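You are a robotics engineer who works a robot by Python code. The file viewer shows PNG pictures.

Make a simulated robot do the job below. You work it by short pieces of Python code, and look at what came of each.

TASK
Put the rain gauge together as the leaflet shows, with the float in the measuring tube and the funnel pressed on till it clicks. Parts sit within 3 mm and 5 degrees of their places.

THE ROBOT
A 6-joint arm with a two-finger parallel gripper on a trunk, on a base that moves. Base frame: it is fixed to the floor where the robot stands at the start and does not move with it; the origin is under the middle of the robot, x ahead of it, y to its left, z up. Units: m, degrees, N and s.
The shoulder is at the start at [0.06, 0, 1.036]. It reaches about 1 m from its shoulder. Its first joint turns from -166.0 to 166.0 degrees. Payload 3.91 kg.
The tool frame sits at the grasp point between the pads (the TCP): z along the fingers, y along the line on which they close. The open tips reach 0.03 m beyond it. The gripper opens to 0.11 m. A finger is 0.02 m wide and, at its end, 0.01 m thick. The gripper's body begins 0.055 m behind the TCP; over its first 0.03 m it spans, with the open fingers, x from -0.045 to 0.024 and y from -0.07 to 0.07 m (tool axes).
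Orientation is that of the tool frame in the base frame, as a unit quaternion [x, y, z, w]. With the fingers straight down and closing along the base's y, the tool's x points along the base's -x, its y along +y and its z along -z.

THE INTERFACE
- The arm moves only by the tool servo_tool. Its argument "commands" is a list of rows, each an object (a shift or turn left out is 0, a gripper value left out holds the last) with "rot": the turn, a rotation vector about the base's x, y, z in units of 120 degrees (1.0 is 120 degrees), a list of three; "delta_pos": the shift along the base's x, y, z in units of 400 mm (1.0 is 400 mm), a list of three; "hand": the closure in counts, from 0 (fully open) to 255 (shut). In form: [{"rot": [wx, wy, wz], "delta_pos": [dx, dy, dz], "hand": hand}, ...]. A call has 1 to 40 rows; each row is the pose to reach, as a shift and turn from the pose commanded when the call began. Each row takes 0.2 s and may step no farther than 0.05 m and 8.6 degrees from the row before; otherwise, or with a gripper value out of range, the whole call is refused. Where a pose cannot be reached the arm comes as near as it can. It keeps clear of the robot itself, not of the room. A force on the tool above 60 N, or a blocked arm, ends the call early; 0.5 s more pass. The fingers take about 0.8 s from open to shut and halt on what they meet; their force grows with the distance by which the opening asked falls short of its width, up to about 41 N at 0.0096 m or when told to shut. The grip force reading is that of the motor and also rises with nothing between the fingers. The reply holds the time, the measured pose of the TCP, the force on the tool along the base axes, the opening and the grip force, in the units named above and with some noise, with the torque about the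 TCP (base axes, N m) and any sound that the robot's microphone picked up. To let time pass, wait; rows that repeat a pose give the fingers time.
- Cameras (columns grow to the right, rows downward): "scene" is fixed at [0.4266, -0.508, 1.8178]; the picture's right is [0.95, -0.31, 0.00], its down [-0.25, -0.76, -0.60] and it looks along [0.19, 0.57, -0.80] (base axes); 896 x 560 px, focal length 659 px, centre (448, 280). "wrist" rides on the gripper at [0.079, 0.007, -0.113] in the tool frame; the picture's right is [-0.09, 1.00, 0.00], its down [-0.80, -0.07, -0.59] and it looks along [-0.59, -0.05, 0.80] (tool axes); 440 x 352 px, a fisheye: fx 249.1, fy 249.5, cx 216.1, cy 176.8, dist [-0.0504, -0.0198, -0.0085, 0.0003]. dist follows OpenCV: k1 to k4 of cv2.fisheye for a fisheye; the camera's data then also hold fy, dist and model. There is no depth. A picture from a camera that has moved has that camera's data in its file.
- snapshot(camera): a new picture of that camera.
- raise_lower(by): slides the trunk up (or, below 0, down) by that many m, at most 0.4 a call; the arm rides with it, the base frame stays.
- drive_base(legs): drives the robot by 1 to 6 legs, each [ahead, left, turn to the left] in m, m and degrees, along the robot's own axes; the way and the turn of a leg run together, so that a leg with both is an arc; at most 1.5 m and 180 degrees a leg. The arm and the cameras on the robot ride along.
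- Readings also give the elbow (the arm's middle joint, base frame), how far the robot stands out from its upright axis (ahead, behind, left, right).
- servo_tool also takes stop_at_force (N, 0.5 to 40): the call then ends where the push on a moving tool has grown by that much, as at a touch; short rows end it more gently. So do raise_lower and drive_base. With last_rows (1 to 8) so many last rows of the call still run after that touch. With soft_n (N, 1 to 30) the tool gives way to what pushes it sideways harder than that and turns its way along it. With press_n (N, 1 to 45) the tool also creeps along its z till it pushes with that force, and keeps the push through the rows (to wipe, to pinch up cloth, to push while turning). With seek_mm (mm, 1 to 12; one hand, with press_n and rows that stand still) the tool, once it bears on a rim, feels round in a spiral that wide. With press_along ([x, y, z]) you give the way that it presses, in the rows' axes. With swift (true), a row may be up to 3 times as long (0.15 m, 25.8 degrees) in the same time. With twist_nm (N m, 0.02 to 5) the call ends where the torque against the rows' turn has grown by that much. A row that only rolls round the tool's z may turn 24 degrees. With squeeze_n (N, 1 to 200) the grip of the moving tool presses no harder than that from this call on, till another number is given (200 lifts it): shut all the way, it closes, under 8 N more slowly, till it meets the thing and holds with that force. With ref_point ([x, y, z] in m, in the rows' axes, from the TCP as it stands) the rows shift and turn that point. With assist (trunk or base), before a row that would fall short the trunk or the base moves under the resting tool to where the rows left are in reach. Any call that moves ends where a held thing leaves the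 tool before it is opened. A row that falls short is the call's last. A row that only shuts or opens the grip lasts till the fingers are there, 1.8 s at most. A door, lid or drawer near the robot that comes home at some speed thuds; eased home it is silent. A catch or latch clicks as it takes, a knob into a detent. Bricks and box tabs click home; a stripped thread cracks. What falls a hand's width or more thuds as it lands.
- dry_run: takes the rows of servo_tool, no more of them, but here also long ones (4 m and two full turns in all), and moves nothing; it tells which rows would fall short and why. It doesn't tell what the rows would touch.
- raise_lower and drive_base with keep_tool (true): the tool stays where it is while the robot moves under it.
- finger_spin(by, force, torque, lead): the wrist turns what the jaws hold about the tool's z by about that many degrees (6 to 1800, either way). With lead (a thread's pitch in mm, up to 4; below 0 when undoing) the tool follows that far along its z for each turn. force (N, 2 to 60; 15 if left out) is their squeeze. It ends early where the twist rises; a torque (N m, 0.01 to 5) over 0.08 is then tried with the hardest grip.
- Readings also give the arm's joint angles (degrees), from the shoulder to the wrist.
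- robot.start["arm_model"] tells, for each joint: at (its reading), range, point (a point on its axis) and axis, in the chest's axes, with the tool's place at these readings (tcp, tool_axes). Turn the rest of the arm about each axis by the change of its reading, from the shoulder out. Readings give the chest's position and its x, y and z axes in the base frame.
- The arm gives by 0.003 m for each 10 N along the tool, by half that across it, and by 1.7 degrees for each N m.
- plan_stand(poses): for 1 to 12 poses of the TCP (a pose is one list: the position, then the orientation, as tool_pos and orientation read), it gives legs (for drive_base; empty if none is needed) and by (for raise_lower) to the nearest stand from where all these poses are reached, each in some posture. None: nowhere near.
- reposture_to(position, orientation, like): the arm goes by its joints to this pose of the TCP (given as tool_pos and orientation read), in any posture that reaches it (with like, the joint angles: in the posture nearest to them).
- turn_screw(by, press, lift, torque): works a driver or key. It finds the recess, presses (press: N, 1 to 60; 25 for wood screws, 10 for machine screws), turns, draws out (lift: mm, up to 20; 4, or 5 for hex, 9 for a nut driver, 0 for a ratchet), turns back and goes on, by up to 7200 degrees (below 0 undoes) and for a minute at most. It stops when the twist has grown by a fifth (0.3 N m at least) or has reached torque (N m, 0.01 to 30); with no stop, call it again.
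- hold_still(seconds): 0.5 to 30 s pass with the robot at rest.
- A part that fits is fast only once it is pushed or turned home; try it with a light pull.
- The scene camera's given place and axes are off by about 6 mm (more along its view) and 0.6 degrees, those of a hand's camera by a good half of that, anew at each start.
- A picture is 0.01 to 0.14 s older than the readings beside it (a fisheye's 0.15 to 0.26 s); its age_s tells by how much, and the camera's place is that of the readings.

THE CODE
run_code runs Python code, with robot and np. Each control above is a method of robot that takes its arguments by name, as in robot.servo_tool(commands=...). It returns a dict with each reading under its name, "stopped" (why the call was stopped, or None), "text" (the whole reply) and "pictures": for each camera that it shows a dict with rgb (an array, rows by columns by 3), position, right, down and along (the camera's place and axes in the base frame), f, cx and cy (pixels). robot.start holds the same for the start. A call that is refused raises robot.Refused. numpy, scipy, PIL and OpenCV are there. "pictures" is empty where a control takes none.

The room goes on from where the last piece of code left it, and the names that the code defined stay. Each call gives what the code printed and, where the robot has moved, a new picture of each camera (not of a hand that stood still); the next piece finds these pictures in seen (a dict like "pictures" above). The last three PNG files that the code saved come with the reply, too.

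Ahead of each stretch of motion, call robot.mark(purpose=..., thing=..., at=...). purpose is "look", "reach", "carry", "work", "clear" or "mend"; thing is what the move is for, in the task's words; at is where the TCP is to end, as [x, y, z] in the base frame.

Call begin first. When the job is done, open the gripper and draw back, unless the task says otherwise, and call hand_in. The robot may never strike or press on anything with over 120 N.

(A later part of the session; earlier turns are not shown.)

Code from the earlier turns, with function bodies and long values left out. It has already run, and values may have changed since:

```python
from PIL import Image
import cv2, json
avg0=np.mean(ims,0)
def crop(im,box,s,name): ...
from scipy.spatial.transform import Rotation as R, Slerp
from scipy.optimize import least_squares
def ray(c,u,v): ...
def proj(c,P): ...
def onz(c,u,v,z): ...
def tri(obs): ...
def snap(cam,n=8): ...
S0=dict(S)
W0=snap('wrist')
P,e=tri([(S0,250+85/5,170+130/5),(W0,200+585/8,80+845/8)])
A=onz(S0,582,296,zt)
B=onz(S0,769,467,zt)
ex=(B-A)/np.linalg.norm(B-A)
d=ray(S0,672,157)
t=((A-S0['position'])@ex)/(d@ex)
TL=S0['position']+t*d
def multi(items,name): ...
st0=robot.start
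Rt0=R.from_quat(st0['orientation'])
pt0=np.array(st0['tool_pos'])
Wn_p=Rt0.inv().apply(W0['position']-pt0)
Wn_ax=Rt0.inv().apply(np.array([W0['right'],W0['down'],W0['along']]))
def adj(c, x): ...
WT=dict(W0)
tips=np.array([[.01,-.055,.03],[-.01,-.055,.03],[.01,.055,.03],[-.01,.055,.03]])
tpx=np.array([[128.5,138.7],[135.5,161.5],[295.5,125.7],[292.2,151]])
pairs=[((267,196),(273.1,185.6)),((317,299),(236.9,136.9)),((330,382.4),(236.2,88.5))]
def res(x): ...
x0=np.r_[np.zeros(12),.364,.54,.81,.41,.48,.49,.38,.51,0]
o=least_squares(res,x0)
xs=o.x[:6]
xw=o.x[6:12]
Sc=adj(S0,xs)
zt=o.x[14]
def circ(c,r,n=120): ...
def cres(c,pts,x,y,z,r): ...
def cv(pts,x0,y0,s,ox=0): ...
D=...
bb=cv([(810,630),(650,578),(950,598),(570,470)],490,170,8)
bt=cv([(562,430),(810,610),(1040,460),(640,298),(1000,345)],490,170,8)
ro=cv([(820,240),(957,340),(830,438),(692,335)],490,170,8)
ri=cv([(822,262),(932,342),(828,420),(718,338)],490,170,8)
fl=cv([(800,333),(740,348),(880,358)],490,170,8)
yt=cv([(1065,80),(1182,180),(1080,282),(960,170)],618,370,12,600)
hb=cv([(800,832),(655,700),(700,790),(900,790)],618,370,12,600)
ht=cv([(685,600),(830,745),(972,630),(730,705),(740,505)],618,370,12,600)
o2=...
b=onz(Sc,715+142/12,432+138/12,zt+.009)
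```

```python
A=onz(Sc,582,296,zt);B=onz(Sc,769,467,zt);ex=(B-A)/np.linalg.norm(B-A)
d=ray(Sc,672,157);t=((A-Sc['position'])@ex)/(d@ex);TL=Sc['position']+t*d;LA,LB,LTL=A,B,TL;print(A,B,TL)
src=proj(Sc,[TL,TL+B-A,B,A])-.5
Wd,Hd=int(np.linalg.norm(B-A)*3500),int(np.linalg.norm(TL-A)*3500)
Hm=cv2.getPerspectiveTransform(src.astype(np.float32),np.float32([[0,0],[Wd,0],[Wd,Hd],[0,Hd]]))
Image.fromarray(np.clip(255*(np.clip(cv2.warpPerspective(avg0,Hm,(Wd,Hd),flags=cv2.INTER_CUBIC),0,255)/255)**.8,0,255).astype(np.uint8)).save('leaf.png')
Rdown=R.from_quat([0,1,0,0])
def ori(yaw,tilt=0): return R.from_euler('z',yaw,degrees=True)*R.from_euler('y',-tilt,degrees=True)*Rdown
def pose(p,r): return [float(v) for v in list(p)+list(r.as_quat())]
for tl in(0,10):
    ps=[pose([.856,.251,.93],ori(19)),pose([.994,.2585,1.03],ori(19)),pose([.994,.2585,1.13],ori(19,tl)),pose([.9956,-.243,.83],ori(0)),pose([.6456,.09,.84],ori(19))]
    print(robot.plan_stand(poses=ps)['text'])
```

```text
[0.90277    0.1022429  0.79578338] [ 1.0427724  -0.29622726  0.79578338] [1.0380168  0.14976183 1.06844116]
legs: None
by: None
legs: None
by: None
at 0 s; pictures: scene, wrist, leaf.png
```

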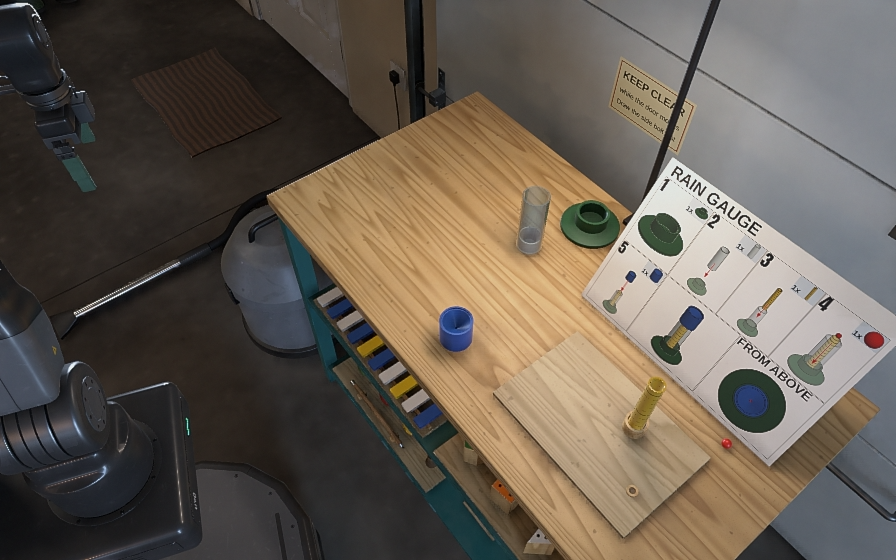

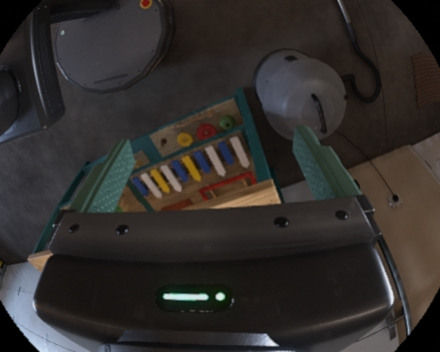

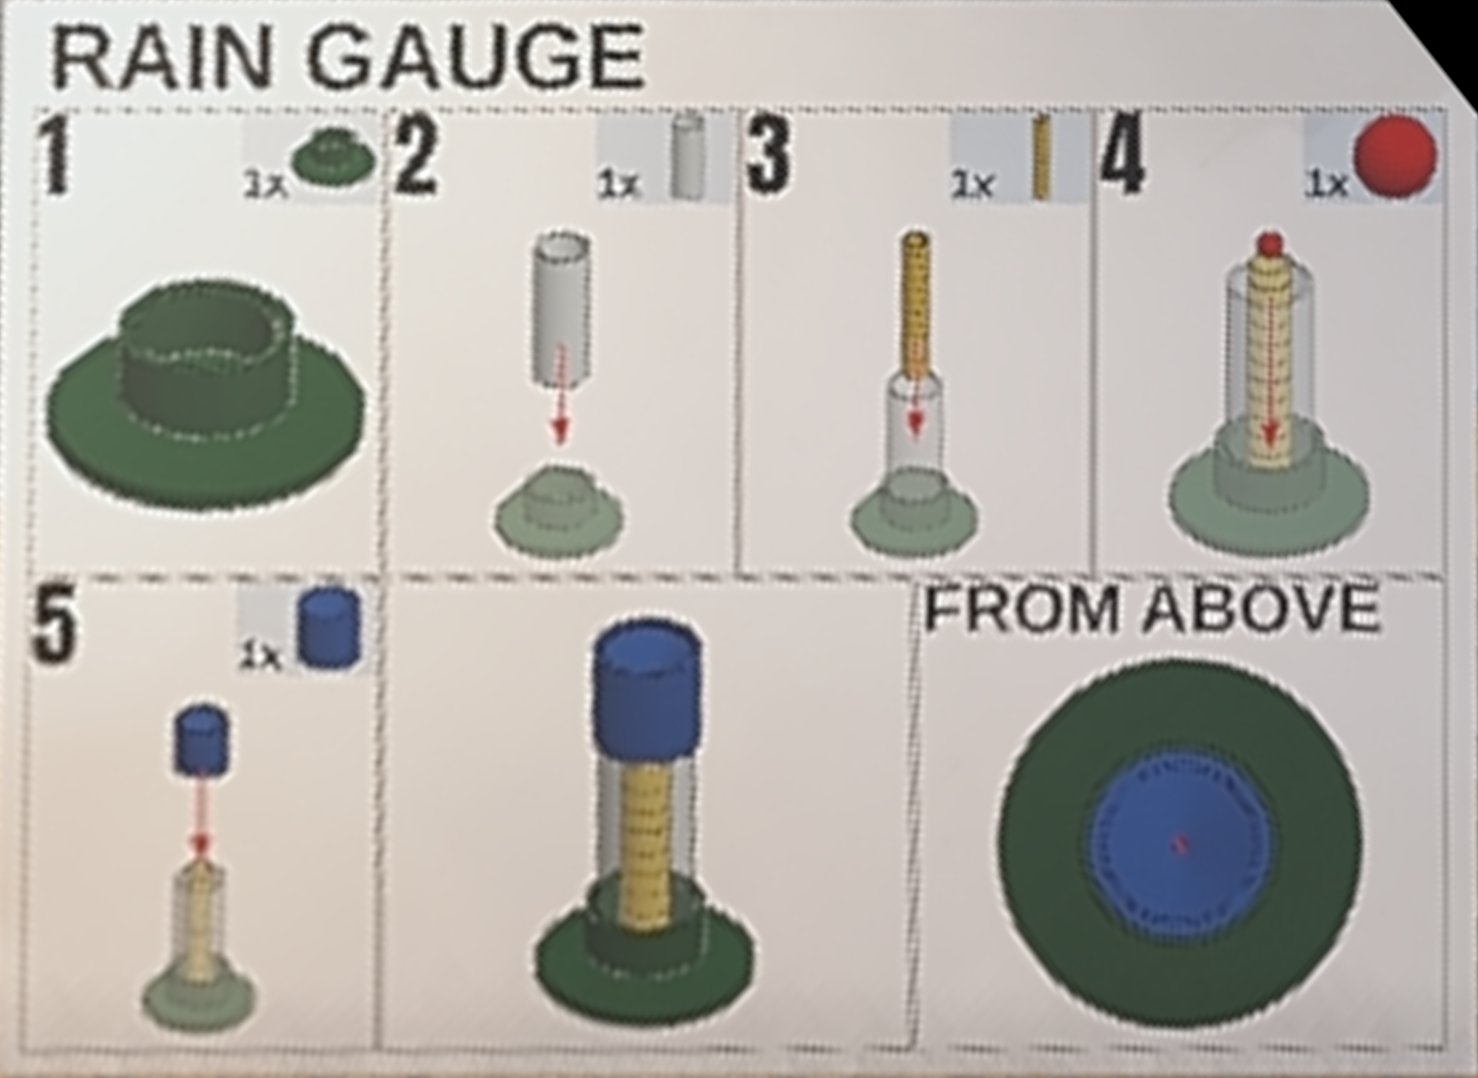

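```python
for tl in(0,10,20,30):
    print('tilt',tl)
    ps=dict(tube=pose([.856,.251,.93],ori(19,tl)),basegrip=pose([.994,.2585,.85],ori(19,tl)),over=pose([.994,.2585,1.03],ori(19,tl)),high=pose([.994,.2585,1.13],ori(19,tl)),ball=pose([.9956,-.243,.83],ori(0,tl)),fun=pose([.6456,.09,.84],ori(19,tl)))
    for n,p in ps.items():
        r=robot.plan_stand(poses=[p]);print(' ',n,r['legs'],r['by'])
    r=robot.plan_stand(poses=list(ps.values()));print('  all',r['legs'],r['by'])
def row(p0,r0,p,r,h=None):
    d={'delta_pos':[float(v) for v in (np.array(p)-p0)/.4],'rot':[float(v) for v in (r*r0.inv()).as_rotvec(degrees=True)/120]}
    if h is not None:d['hand']=int(round(h))
    return d
for x in(.70,.74,.78,.80,.82,.84):
    print(x,robot.dry_run(commands=[row(pt0,Rt0,[.5,.3,1.05],ori(0)),row(pt0,Rt0,[x,0,1.04],ori(0))])['text'])
```

```text
tilt 0
  tube [[0.225, 0.0, 0.0]] 0.0
  basegrip [[0.225, 0.075, 0.0]] 0.0
  over None None
  high None None
  ball [[0.3, -0.225, 0.0]] 0.0
  fun [] 0.0
  all None None
tilt 10
  tube [[0.15, 0.15, 0.0]] 0.0
  basegrip [[0.225, 0.075, 0.0]] 0.0
  over [[0.225, 0.075, 0.0]] 0.0
  high None None
  ball [[0.3, -0.15, 0.0]] 0.0
  fun [] 0.0
  all None None
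tilt 20
  tube [[0.15, 0.0, 0.0]] 0.0
  basegrip [[0.225, 0.075, 0.0]] 0.0
  over [[0.225, 0.075, 0.0]] 0.0
  high [[0.225, 0.075, 0.0]] 0.0
  ball [[0.3, -0.15, 0.0]] 0.0
  fun [] 0.0
  all [[0.225, 0.075, 0.0]] 0.0
tilt 30
  tube [[0.15, 0.0, 0.0]] 0.0
  basegrip [[0.225, 0.075, 0.0]] 0.0
  over [[0.225, 0.075, 0.0]] 0.0
  high [[0.225, 0.075, 0.0]] 0.0
  ball [[0.225, -0.075, 0.0]] 0.0
  fun [] 0.0
  all [[0.225, 0.075, 0.0]] 0.0
0.7 every row is in reach
0.74 every row is in reach
0.78 every row is in reach
0.8 every row is in reach
0.82 every row is in reach
0.84 would fall short: row 2 (row 2: joint 3 at its end (1 is at the shoulder); short by 0.024 m and 0.0 degrees; no clear posture reaches the last pose from here; it does with the base 0.1 m ahead and 0.0 to the left; it does with the tool turned by [21.0, -21.0, 0.0] degrees about the base axes; with assist the robot looks for a place from which the rows are in reach)
at 0 s; pictures: scene, wrist
```

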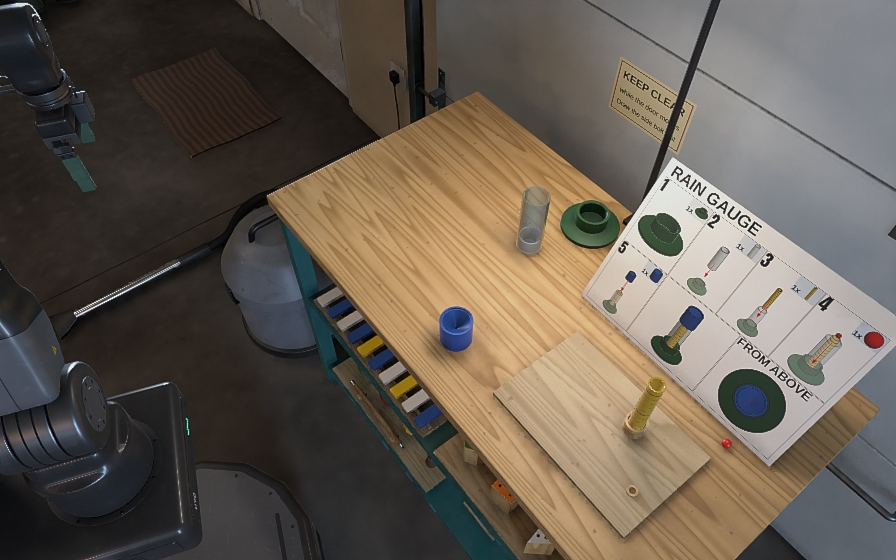

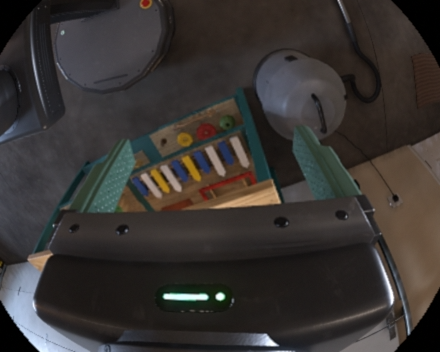

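```python
robot.mark(purpose='reach',thing='outer tube of the rain gauge',at=[0.363,0.405,1.169])
r=robot.drive_base(legs=[[0.238,-0.04,0]]);print(r['text'])
if not r['stopped']:
    r=robot.raise_lower(by=0.085);print(r['text'])
last=r
```

```text
time_s: 2.1
tool_pos: [0.3621, 0.4036, 1.0846]
orientation: [0.0, 1.0, 0.0, 0.001]
force: [0.0, 1.1, -0.5]
moment: [0.01, -0.03, 0.0]
grip_width: 0.1101
finger_force: 0.0
joint angles: [-90.3, 22.3, 0.0, 86.2, 0.0, 71.5, 90.3]
elbow: [0.2993, 0.0777, 1.4527]
trunk travel left (down, up): [-0.451, 0.089]
robot x, y, heading: [0.2402, -0.0429, 0.0]
stands out: [0.28, 0.28, 0.514, 0.28]
chest position: [0.2392, -0.0384, 1.0369]
chest axes: [[1.0, 0.0014, 0.0003], [-0.0014, 1.0, -0.0013], [-0.0003, 0.0013, 1.0]]
time_s: 3.7
tool_pos: [0.3615, 0.4036, 1.1706]
orientation: [0.0, 1.0, 0.0, 0.001]
force: [-0.3, 0.0, 1.1]
moment: [-0.03, -0.02, 0.01]
grip_width: 0.1101
finger_force: 0.1
joint angles: [-90.2, 22.3, 0.0, 86.2, 0.0, 71.5, 90.2]
elbow: [0.2985, 0.076, 1.5388]
trunk travel left (down, up): [-0.536, 0.004]
robot x, y, heading: [0.2404, -0.043, 0.0]
stands out: [0.28, 0.28, 0.514, 0.28]
chest position: [0.2392, -0.0382, 1.1204]
chest axes: [[1.0, 0.0015, 0.0004], [-0.0015, 1.0, -0.0014], [-0.0004, 0.0014, 1.0]]
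at 4 s; pictures: scene, wrist
```

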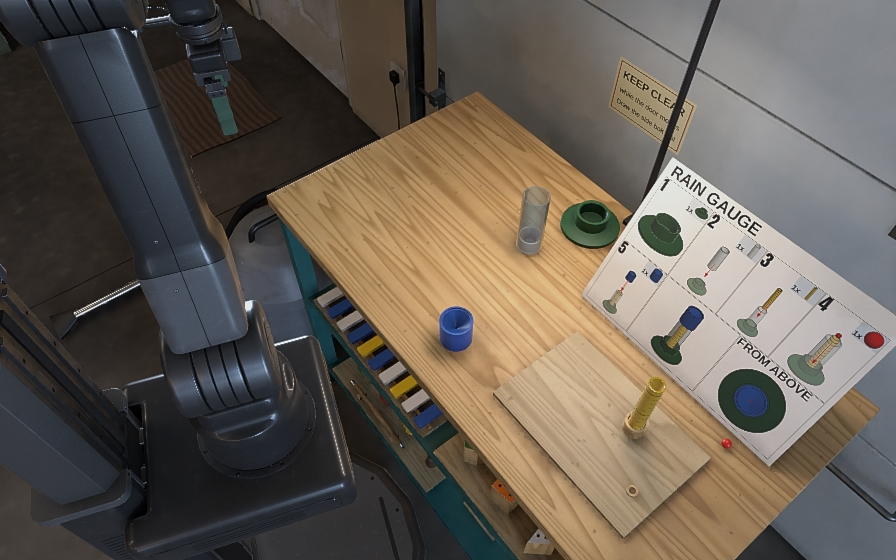

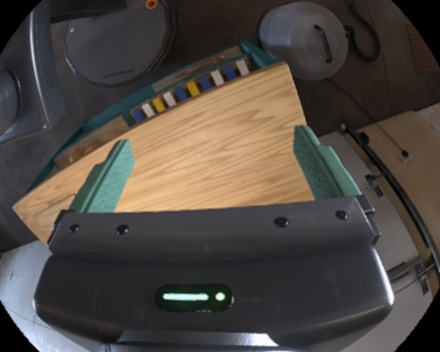

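```python
from scipy.interpolate import PchipInterpolator
from scipy.ndimage import gaussian_filter1d, map_coordinates, gaussian_filter
views={}
def look(name,n=10):
    w=snap('wrist',n);s=snap('scene',n)
    views[name]=dict(w=w,s=s,p=np.array(last['tool_pos']),R=R.from_quat(last['orientation']),g=last['grip_width'],cp=cur['p'].copy(),cR=cur['R'])
    return views[name]
cur=dict(p=np.array(last['tool_pos']),R=R.from_quat(last['orientation']),h=0)
def H(w): return 255*(1-w/.11)
def brief(r): print({k:r.get(k) for k in('stopped','time_s','tool_pos','orientation','force','moment','grip_width','finger_force','joint angles')}, [l for l in r['text'].split('\n') if 'sound' in l or 'heard' in l])
def plan(wps,R1=None,h=None,v=.22,acc=.5,rnd=.02,rs=(0,1),hs=(0,1)):
    P=np.array([cur['p']]+[np.array(w,float) for w in wps]);L=np.r_[0,np.cumsum(np.linalg.norm(np.diff(P,axis=0),axis=1))]
    n=max(int(L[-1]/.001),20);s=np.linspace(0,L[-1],n);Q=np.c_[[np.interp(s,L,P[:,i]) for i in range(3)]].T
    if len(P)>2 and rnd>0:
        k=n-1;E=np.r_[2*Q[0]-Q[k:0:-1],Q,2*Q[-1]-Q[-2::-1]];Q=gaussian_filter1d(E,rnd/(L[-1]/n),axis=0)[k:k+n]
    s=np.r_[0,np.cumsum(np.linalg.norm(np.diff(Q,axis=0),axis=1))];Lt=s[-1]
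    R1=cur['R'] if R1 is None else R1;rv=(R1*cur['R'].inv()).as_rotvec();ang=np.degrees(np.linalg.norm(rv))
    v=min(v,np.sqrt(Lt*acc));ta=v/acc;T=Lt/v+ta
    N=max(int(np.ceil(T/.2)),int(np.ceil(ang/(rs[1]-rs[0])/4)),2)
    t=np.linspace(0,T,N+1)[1:]
    u=np.where(t<ta,.5*acc*t*t,np.where(t>T-ta,Lt-.5*acc*(T-t)**2,v*(t-ta/2)))
    out=[]
    for x in u:
        f=x/Lt;fr=np.clip((f-rs[0])/(rs[1]-rs[0]),0,1);fh=np.clip((f-hs[0])/(hs[1]-hs[0]),0,1)
        out.append((np.array([np.interp(x,s,Q[:,i]) for i in range(3)]),R.from_rotvec(rv*fr)*cur['R'],None if h is None else cur['h']+(h-cur['h'])*fh))
    return out
def rows_of(pl): return [row(cur['p'],cur['R'],*q) for q in pl]
def run(pl,dry=True,**kw):
    global last
    rows=rows_of(pl)
    if dry:
        t=robot.dry_run(commands=rows)['text']
        if 'every row is in reach' not in t: raise Exception(t)
    last=robot.servo_tool(commands=rows,**kw)
    if last['stopped'] or 'press_n' in kw or 'soft_n' in kw:
        cur['p']=np.array(last['tool_pos']);cur['R']=R.from_quat(last['orientation'])
    else: cur['p']=pl[-1][0].copy();cur['R']=pl[-1][1]
    hh=[q[2] for q in pl if q[2] is not None]
    if hh:cur['h']=hh[-1]
    brief(last);return last
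look('v1')
tube=np.array([.856,.2514]);base=np.array([.9941,.2585])
robot.mark(purpose='reach',thing='outer tube of the rain gauge',at=[.856,.2514,.925])
run(plan([[.80,.262,1.05],[*tube,.995]],ori(0),H(.085),rnd=.03))
v=look('v2')
crop(v['w']['rgb'],(100,20,330,220),6,'a.png');crop(v['s']['rgb'],(480,60,640,270),6,'b.png')
```

```text
{'stopped': None, 'time_s': 7.8, 'tool_pos': [0.8558, 0.2516, 0.9948], 'orientation': [-0.001, 1.0, -0.001, -0.001], 'force': [-0.5, -0.4, 0.1], 'moment': [-0.01, 0.0, 0.0], 'grip_width': 0.0866, 'finger_force': 0.1, 'joint angles': [-33.5, 55.1, 0.0, 61.6, 0.0, 63.4, 33.4]} []
at 8 s; pictures: scene, wrist, a.png, b.png
```

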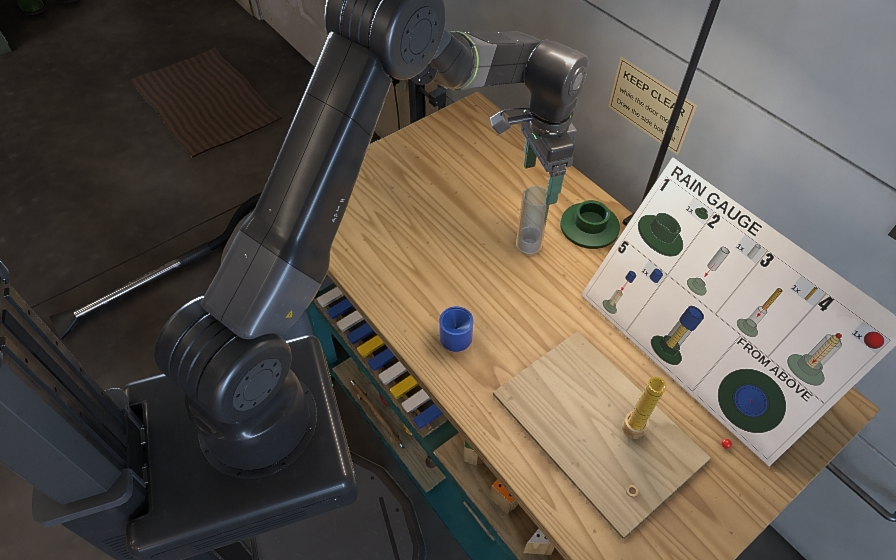

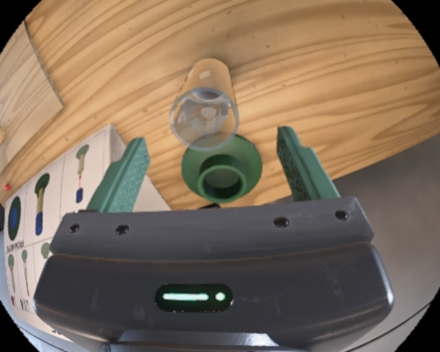

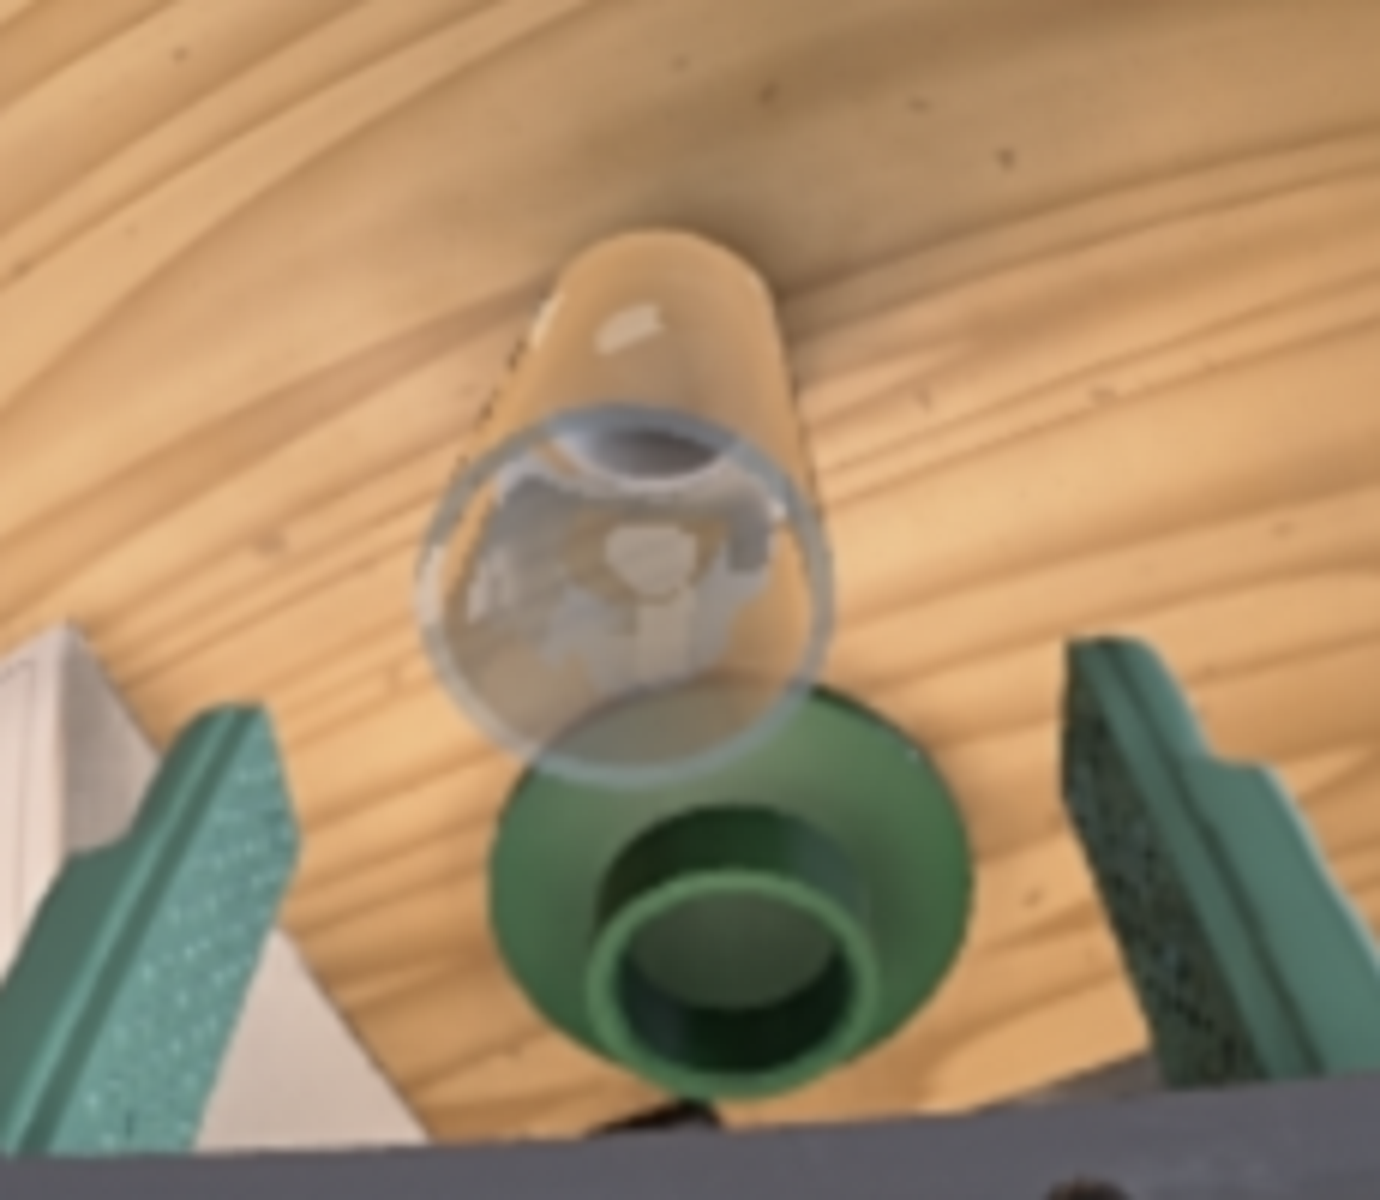

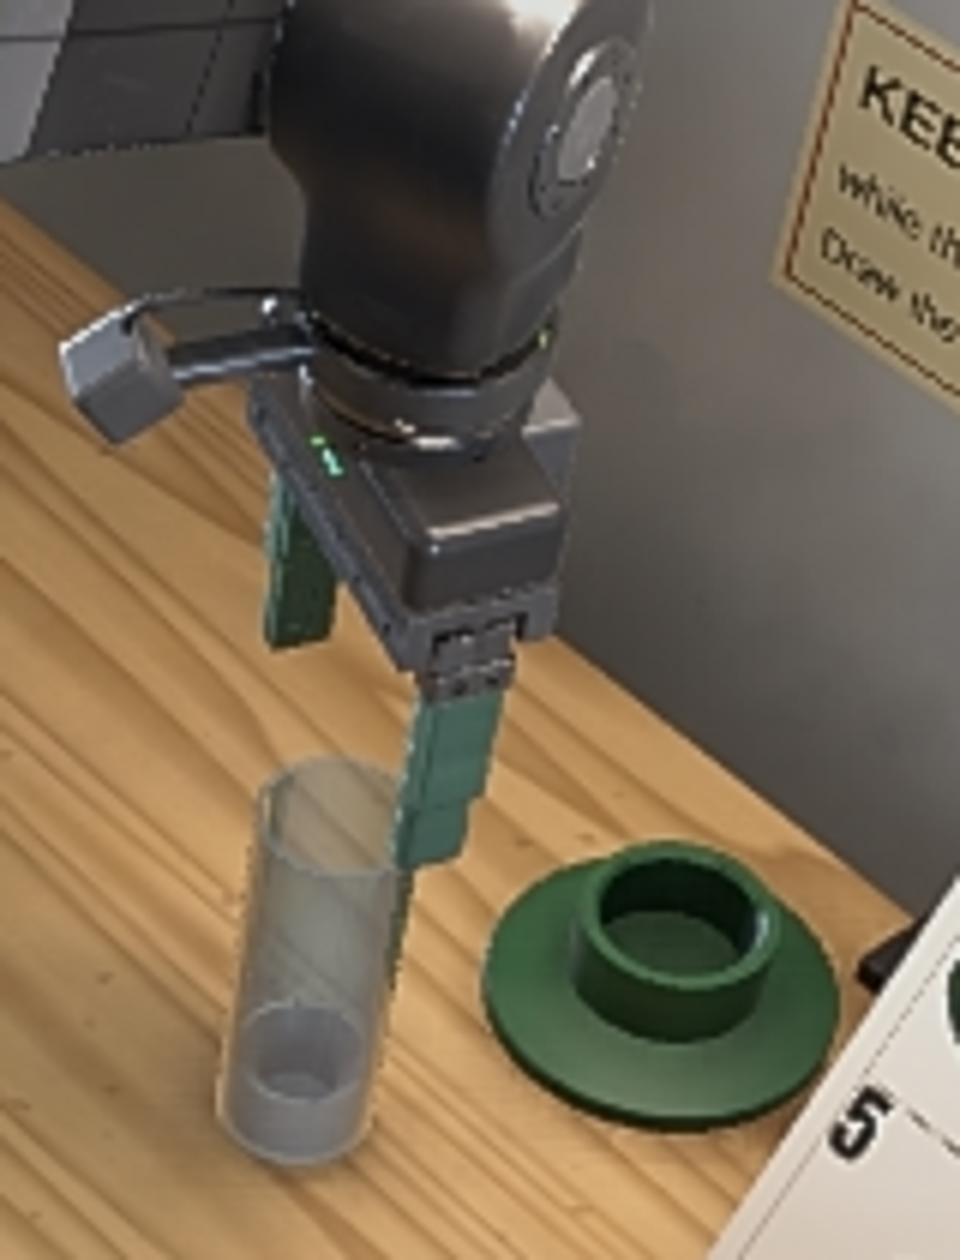

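```python
views['v0']=dict(w=W0,s=S0,p=pt0,R=Rt0,g=.1101)
for i in range(4):
    p=robot.snapshot(camera='wrist')['pictures']['wrist'];print(p['position'],p['right'],p['along'])
for k,v in views.items():
    w=v['w'];print(k,v['R'].inv().apply(w['position']-v['p']).round(4),v['R'].inv().apply(np.array([w['right'],w['down'],w['along']])).round(4).tolist())
def ortho(c,z,box,res=.001,im=None):
    xs_=np.arange(box[0],box[1],res);ys_=np.arange(box[2],box[3],res);X,Y=np.meshgrid(xs_,ys_)
    uv=proj(c,np.c_[X.ravel(),Y.ravel(),np.full(X.size,z)])-.5
    return cv2.remap((c['rgb'] if im is None else im).astype(np.float32),uv[:,0].reshape(X.shape).astype(np.float32),uv[:,1].reshape(X.shape).astype(np.float32),cv2.INTER_CUBIC)
box=(.35,1.1,-.35,.75)
o_=[ortho(Sc,zt,box,.0015),ortho(adj(views['v1']['w'],xw),zt,box,.0015),ortho(adj(views['v2']['w'],xw),zt,box,.0015)]
Image.fromarray(np.clip(np.hstack(o_),0,255).astype(np.uint8)[::-1]).save('a.png')
multi([(views['v1']['s']['rgb'],(195,70,255,145),10),(views['v2']['s']['rgb'],(515,135,575,210),10)],'b.png')
```

```text
[0.7777 0.2579 1.1076] [ 0.0844  0.9964 -0.0023] [ 0.5894 -0.0518 -0.8061]
[0.7777 0.2579 1.1076] [ 0.0844  0.9964 -0.0023] [ 0.5894 -0.0518 -0.8061]
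[0.7777 0.2579 1.1076] [ 0.0844  0.9964 -0.0023] [ 0.5894 -0.0518 -0.8061]
[0.7777 0.2579 1.1076] [ 0.0844  0.9964 -0.0023] [ 0.5894 -0.0518 -0.8061]
v1 [ 0.0774  0.007  -0.1135] [[-0.0877, 0.9961, -0.0005], [-0.802, -0.0709, -0.5931], [-0.591, -0.0516, 0.8051]]
v2 [ 0.0783  0.0062 -0.1127] [[-0.0864, 0.9962, 0.0001], [-0.8021, -0.0695, -0.5932], [-0.5909, -0.0514, 0.805]]
v0 [ 0.0785  0.0057 -0.1133] [[-0.0863, 0.9963, 0.0007], [-0.8016, -0.069, -0.5939], [-0.5916, -0.0517, 0.8046]]
at 8 s; pictures: a.png, b.png
```

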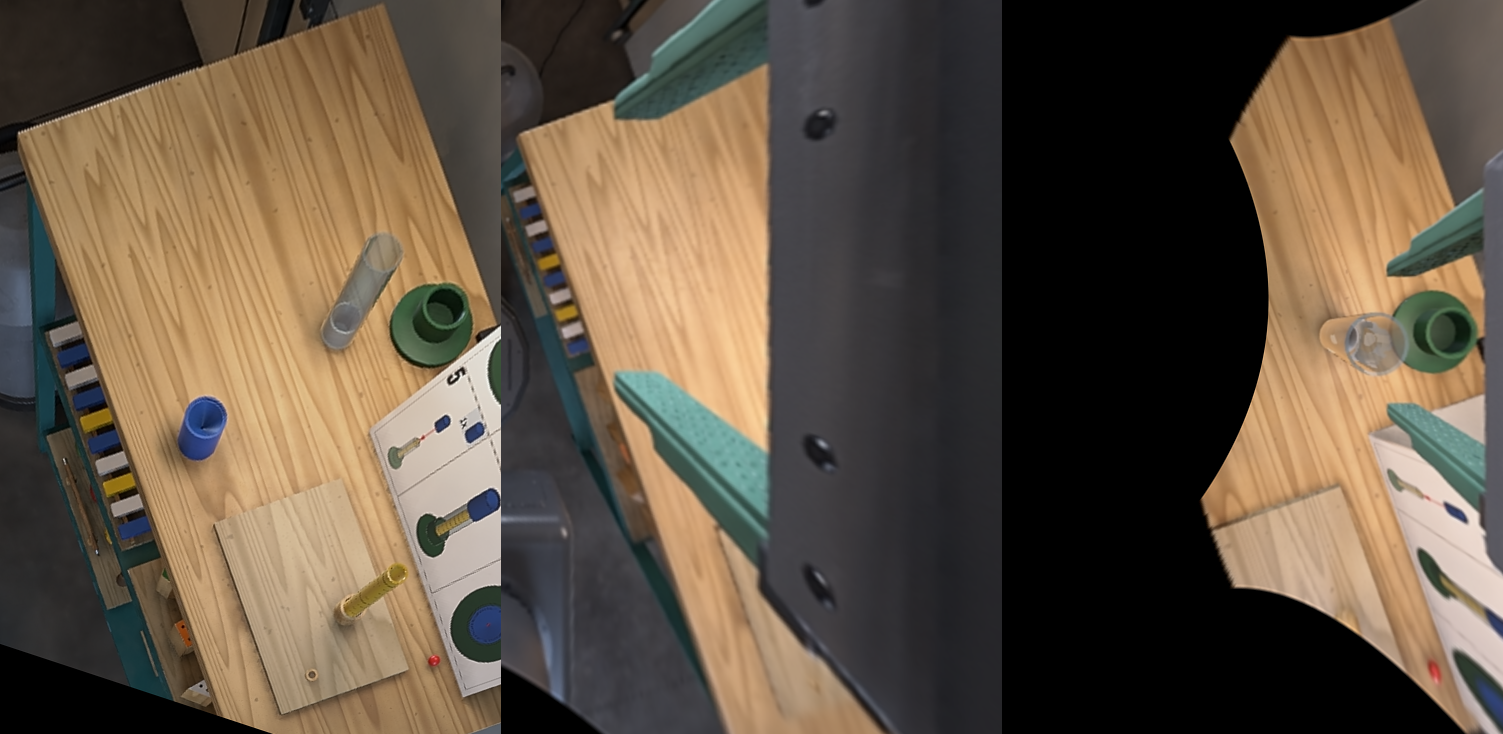

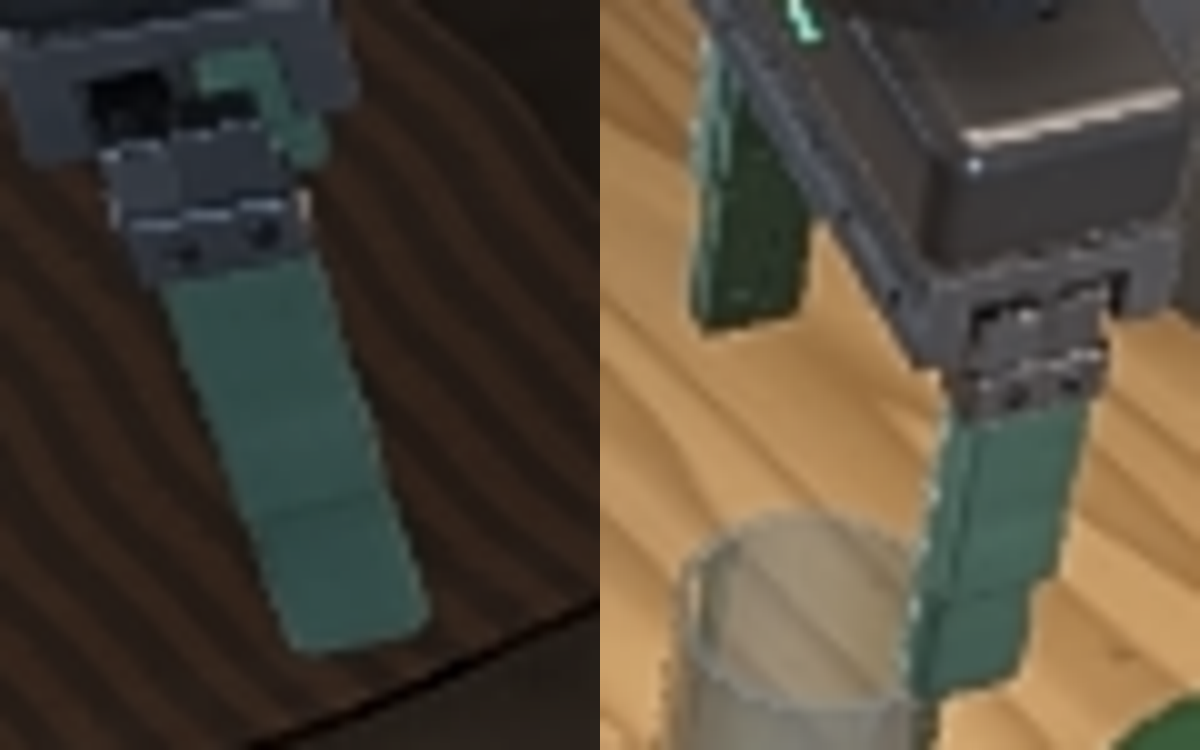

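```python
Wn_p=np.array([.0786,.0066,-.1131]);U_,_,V_=np.linalg.svd(np.array([[-0.0868,0.9962,0.0001],[-0.8019,-0.0698,-0.5934],[-0.5912,-0.0516,0.8049]]));Wn_ax=U_@V_
WT['position']=Wn_p;WT['right'],WT['down'],WT['along']=Wn_ax
def toolpose(v):
    if 'tp' not in v:
        w=v['w'];Rm=R.from_matrix(np.array([w['right'],w['down'],w['along']]).T@Wn_ax);v['tp']=(w['position']-Rm.apply(Wn_p),Rm)
    return v['tp']
def rays(c,uv):
    uv=np.atleast_2d(np.array(uv,float))
    if c.get('model')=='fisheye':
        x=(uv[:,0]-c['cx'])/c['f'];y=(uv[:,1]-c['cy'])/c['fy'];td=np.maximum(np.hypot(x,y),1e-9);th=td.copy();k=c['dist']
        for i in range(8): th-=(th*(1+k[0]*th**2+k[1]*th**4+k[2]*th**6+k[3]*th**8)-td)/(1+3*k[0]*th**2+5*k[1]*th**4+7*k[2]*th**6+9*k[3]*th**8)
        d=np.c_[np.sin(th)*x/td,np.sin(th)*y/td,np.cos(th)]
    else: d=np.c_[(uv[:,0]-c['cx'])/c['f'],(uv[:,1]-c['cy'])/c['f'],np.ones(len(uv))]
    return d@np.array([c['right'],c['down'],c['along']])
def onzs(c,uv,z):
    d=rays(c,uv);return c['position']+d*((z-c['position'][2])/d[:,2])[:,None]
PR=dict(xs=xs.copy(),xw=xw.copy(),zt=np.array([zt]),fw=np.array([.01,.03]),
        tube=np.array([.856,.2514,.1393,.026]),base=np.array([.9941,.2585,.0412,.0336,.0269,.0146,.0606,.006]))
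def cam(P,vn,k): return adj(views[vn][k],P['xw' if k=='w' else 'xs'])
OBS={}
OBS['prior']=lambda P:np.r_[P['xs'][:3]/[.004,.004,.007],P['xs'][3:]/np.radians(.45),P['xw'][:3]/.003,P['xw'][3:]/np.radians(.3),(P['fw']-[.01,.03])/.0005]
def tipobs(g,px): return lambda P:((proj(adj(WT,P['xw']),[[a*P['fw'][0],b*g/2,P['fw'][1]] for b in(-1,1) for a in(1,-1)])-px)/.6).ravel()
OBS['tip0']=tipobs(.1101,tpx);OBS['tip2']=tipobs(.0866,np.array(cv([(266,703),(301,845),(1068,638),(1062,790)],100,20,6)))
def stip(vn,pts,px,sg=.7): return lambda P:((proj(cam(P,vn,'s'),toolpose(views[vn])[0]+toolpose(views[vn])[1].apply(pts))-px)/sg).ravel()
OBS['st0']=stip('v0',[[0,-.0625,.03],[0,.055,.03]],np.array([[90.3,191],[89,142.5]]),1)
OBS['st1']=stip('v1',[[0,-.0625,.03]],np.array([[231.3,135]]),1)
OBS['st2']=stip('v2',[[.01,.0433,.03],[-.01,.0433,.03],[0,-.051,.03]],np.array(cv([(705,337),(802,318),(970,692)],515,135,10,600)))
def hp(im,s1,s2):
    g=np.log(np.clip(im,0,255).mean(2)+10);return gaussian_filter(g,s1)-gaussian_filter(g,s2)
def wood(im):
    r,g,b=[im[...,i]+1e-3 for i in range(3)];return (r>90)&(g/r>.66)&(g/r<.86)&(b/r>.33)&(b/r<.63)
def texmatch(a,b,box,excl=(),res=.001,hw=25):
    ca,cb=cam(PR,*a),cam(PR,*b);z=PR['zt'][0];A=ortho(ca,z,box,res);B=ortho(cb,z,box,res)
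    m=(wood(A)&wood(B)).astype(np.uint8)
    for c,(x,y,r_,h_) in [(c,e) for c in(ca,cb) for e in excl]:
        pts=np.r_[circ([x,y,z],r_),circ([x,y,z+h_],r_)];d=pts-c['position'];q=c['position']+d*((z-c['position'][2])/d[:,2])[:,None]
        cv2.fillConvexPoly(m,cv2.convexHull(((q[:,:2]-[box[0],box[2]])/res).astype(np.int32)),0)
    cv2.fillConvexPoly(m,((np.array([[.66,-.03],[.865,.045],[.97,-.26],[.765,-.33]])-[box[0],box[2]])/res).astype(np.int32),0)
    m=cv2.erode(m,np.ones((13,13)));A=hp(A,1.5,5);B=hp(B,1.5,5);gy,gx=np.gradient(A);out=[]
    for i in range(hw,A.shape[0]-hw,hw):
        for j in range(hw,A.shape[1]-hw,hw):
            sl=np.s_[i-hw:i+hw,j-hw:j+hw];mm=m[sl]>0
            if mm.mean()<.8:continue
            Y,X=np.mgrid[sl];Y=Y[mm];X=X[mm];a_=A[sl][mm];J=np.c_[gx[sl][mm],gy[sl][mm]]/a_.std();a_=(a_-a_.mean())/a_.std();d=np.zeros(2)
            for it in range(40):
                b_=map_coordinates(B,[Y+d[1],X+d[0]],order=1);b_=(b_-b_.mean())/(b_.std()+1e-9);d+=np.linalg.lstsq(J,a_-b_,rcond=None)[0]
            cc=(a_*b_).mean()
            if cc>.75 and np.abs(d).max()<8:
                ev,V=np.linalg.eigh(J.T@J/len(a_));Wm=(V*np.sqrt(ev/ev[1])).T
                pa=np.array([box[0]+j*res,box[2]+i*res,z]);out.append((proj(ca,pa)[0],proj(cb,pa+np.r_[d*res,0])[0],Wm))
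    print(a,b,len(out),'patches')
    if not out: return lambda P:np.zeros(1)
    ua,ub,Wm=[np.array(x) for x in zip(*out)]
    return lambda P:(np.einsum('nij,nj->ni',Wm,(onzs(cam(P,*a),ua,P['zt'][0])-onzs(cam(P,*b),ub,P['zt'][0]))[:,:2])/.0005).ravel()
def cobs(vn,k,pts,fn,sg=.0005):
    pts=np.array(pts)
    def f(P):
        x,y,z,r_=fn(P);q=onzs(cam(P,vn,k),pts,z);return (np.hypot(q[:,0]-x,q[:,1]-y)-r_)/sg
    return f
def solve(keys=None,obs=None,show=True):
    keys=keys or list(PR);obs=obs or list(OBS);n=np.cumsum([0]+[len(PR[k]) for k in keys])
    def un(x):
        P=dict(PR);P.update({k:x[n[i]:n[i+1]] for i,k in enumerate(keys)});return P
    o=least_squares(lambda x:np.concatenate([OBS[k](un(x)) for k in obs]),np.concatenate([PR[k] for k in keys]),loss='soft_l1',f_scale=1.5,x_scale=.001)
    PR.update(un(o.x));sd=np.sqrt(np.diag(np.linalg.pinv(o.jac.T@o.jac)))
    if show:
        for i,k in enumerate(keys):print(k,PR[k].round(4).tolist(),'+-',(sd[n[i]:n[i+1]]*1e3).round(1).tolist())
        print({k:round(float(np.sqrt(np.mean(OBS[k](PR)**2))),2) for k in obs})
f_tt=lambda P:(*P['tube'][:2],P['zt'][0]+P['tube'][2],P['tube'][3]);f_tb=lambda P:(*P['tube'][:2],P['zt'][0]+.001,P['tube'][3])
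f_ro=lambda P:(*P['base'][:2],P['zt'][0]+P['base'][2],P['base'][3]);f_ri=lambda P:(*P['base'][:2],P['zt'][0]+P['base'][2]-.002,P['base'][4]);f_fl=lambda P:(*P['base'][:2],P['zt'][0]+P['base'][5],P['base'][4])
f_bb=lambda P:(*P['base'][:2],P['zt'][0],P['base'][6]);f_bt=lambda P:(*P['base'][:2],P['zt'][0]+P['base'][7],P['base'][6])
for n,p,f in[('tt',D['tube'][0],f_tt),('tb',D['tube'][1],f_tb),('ro',ro,f_ro),('ri',ri,f_ri),('fl',fl,f_fl),('bb',bb,f_bb),('bt',bt,f_bt)]:OBS['s_'+n]=cobs('v0','s',p,f,.0008)
for n,p,f in[('tt',[(622,402),(835,590),(630,788),(415,595),(470,460),(775,455),(780,725),(480,735)],f_tt),('tb',[(660,229),(590,250),(740,255)],f_tb),('ro',[(735,870),(880,980),(735,1098),(586,985)],f_ro),('ri',[(735,1072),(615,980),(852,975)],f_ri),('fl',[(735,1010),(660,985),(810,980)],f_fl),('bt',[(488,885),(974,875),(550,1020),(915,1010)],f_bt),('bb',[(850,697),(910,742)],f_bb)]:OBS['w2_'+n]=cobs('v2','w',cv(p,100,20,6),f,.0006)
for it in range(2):
    OBS['tex1']=texmatch(('v0','s'),('v1','w'),(.37,.8,-.1,.7))
    OBS['tex2']=texmatch(('v0','s'),('v2','w'),(.65,1.1,-.2,.7),[(.856,.2514,.032,.145)])
    solve(show=it==1)
for k,v in views.items():print(k,toolpose(v)[0].round(4),v['p'],v.get('cp'),(toolpose(v)[1]*Rdown.inv()).as_rotvec(degrees=True).round(2))
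```

```text
('v0', 's') ('v1', 'w') 124 patches
('v0', 's') ('v2', 'w') 128 patches
('v0', 's') ('v1', 'w') 121 patches
('v0', 's') ('v2', 'w') 131 patches
xs [0.003, -0.0027, 0.0106, -0.0036, 0.0049, 0.0039] +- [1.8, 1.7, 0.9, 1.3, 1.4, 0.5]
xw [0.0042, 0.0009, 0.0002, 0.0008, -0.0035, -0.006] +- [0.2, 0.4, 0.7, 0.6, 0.7, 0.8]
zt [0.8] +- [0.7]
fw [0.0095, 0.0292] +- [0.2, 0.7]
tube [0.8506, 0.2458, 0.1392, 0.026] +- [0.4, 0.3, 0.6, 0.2]
base [0.9863, 0.2511, 0.0439, 0.0329, 0.0264, 0.0171, 0.0587, 0.0097] +- [0.5, 0.3, 0.6, 0.3, 0.3, 0.8, 0.3, 0.8]
{'prior': 0.91, 'tip0': 0.77, 'tip2': 0.97, 'st0': 1.23, 'st1': 1.99, 'st2': 0.85, 's_tt': 0.78, 's_tb': 1.02, 's_ro': 0.73, 's_ri': 1.08, 's_fl': 0.73, 's_bb': 1.38, 's_bt': 2.11, 'w2_tt': 0.57, 'w2_tb': 0.53, 'w2_ro': 0.66, 'w2_ri': 0.89, 'w2_fl': 0.77, 'w2_bt': 1.26, 'w2_bb': 1.12, 'tex1': 0.31, 'tex2': 0.18}
v1 [0.3627 0.404  1.1709] [0.3615 0.4036 1.1706] [0.3615 0.4036 1.1706] [ 0.04 -0.1  -0.05]
v2 [0.8561 0.2513 0.9943] [0.8558 0.2516 0.9948] [0.856  0.2514 0.995 ] [-0.11  0.13  0.14]
v0 [0.1229 0.4441 1.0845] [0.1227 0.445  1.0843] None [-0.03 -0.14 -0.08]
at 8 s; pictures: none, as the robot has not moved
```

```python
tube=PR['tube'][:2].copy()
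robot.mark(purpose='reach',thing='outer tube of the rain gauge',at=[*map(float,tube),.932])
# the commanded pose at the last call's start was not known exactly: take the settled pose as it
cur['p']=np.array([.856,.2514,.9946])
pl=plan([[*tube,.972],[*tube,.932]],h=H(.064),v=.1,rnd=.008,hs=(.4,1))
run(pl)
v=look('v3')
def over(vn,k,box,s,circles,name=None,pts=None,gam=1):
    c=cam(PR,vn,k);x0,y0,x1,y1=box
    im=cv2.resize((255*(np.clip(c['rgb'][y0:y1,x0:x1],0,255)/255)**gam).astype(np.float32),None,fx=s,fy=s,interpolation=cv2.INTER_CUBIC);im=np.clip(im,0,255).astype(np.uint8)
    for e in circles:
        q=circ(e[:3],e[3],36) if len(e)==4 and np.ndim(e[0])==0 else np.array(e)
        for u in (proj(c,q)-[x0,y0])*s: cv2.circle(im,(int(u[0]),int(u[1])),1,(255,0,255),-1)
    if name:Image.fromarray(im).save(name)
    return im
over('v3','w',(120,40,320,215),6,[f(PR) for f in(f_tt,f_tb,f_ro,f_bt)],'a.png');print(toolpose(v)[0])
```

```text
{'stopped': None, 'time_s': 9.1, 'tool_pos': [0.8512, 0.2459, 0.9315], 'orientation': [-0.002, 1.0, 0.002, -0.003], 'force': [-0.6, -0.3, -0.5], 'moment': [-0.03, -0.03, -0.02], 'grip_width': 0.064, 'finger_force': 0.1, 'joint angles': [-33.2, 59.6, 0.0, 64.4, 0.4, 56.0, 32.8]} []
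[0.85128992 0.245745   0.93156557]
at 9 s; pictures: scene, wrist, a.png
```

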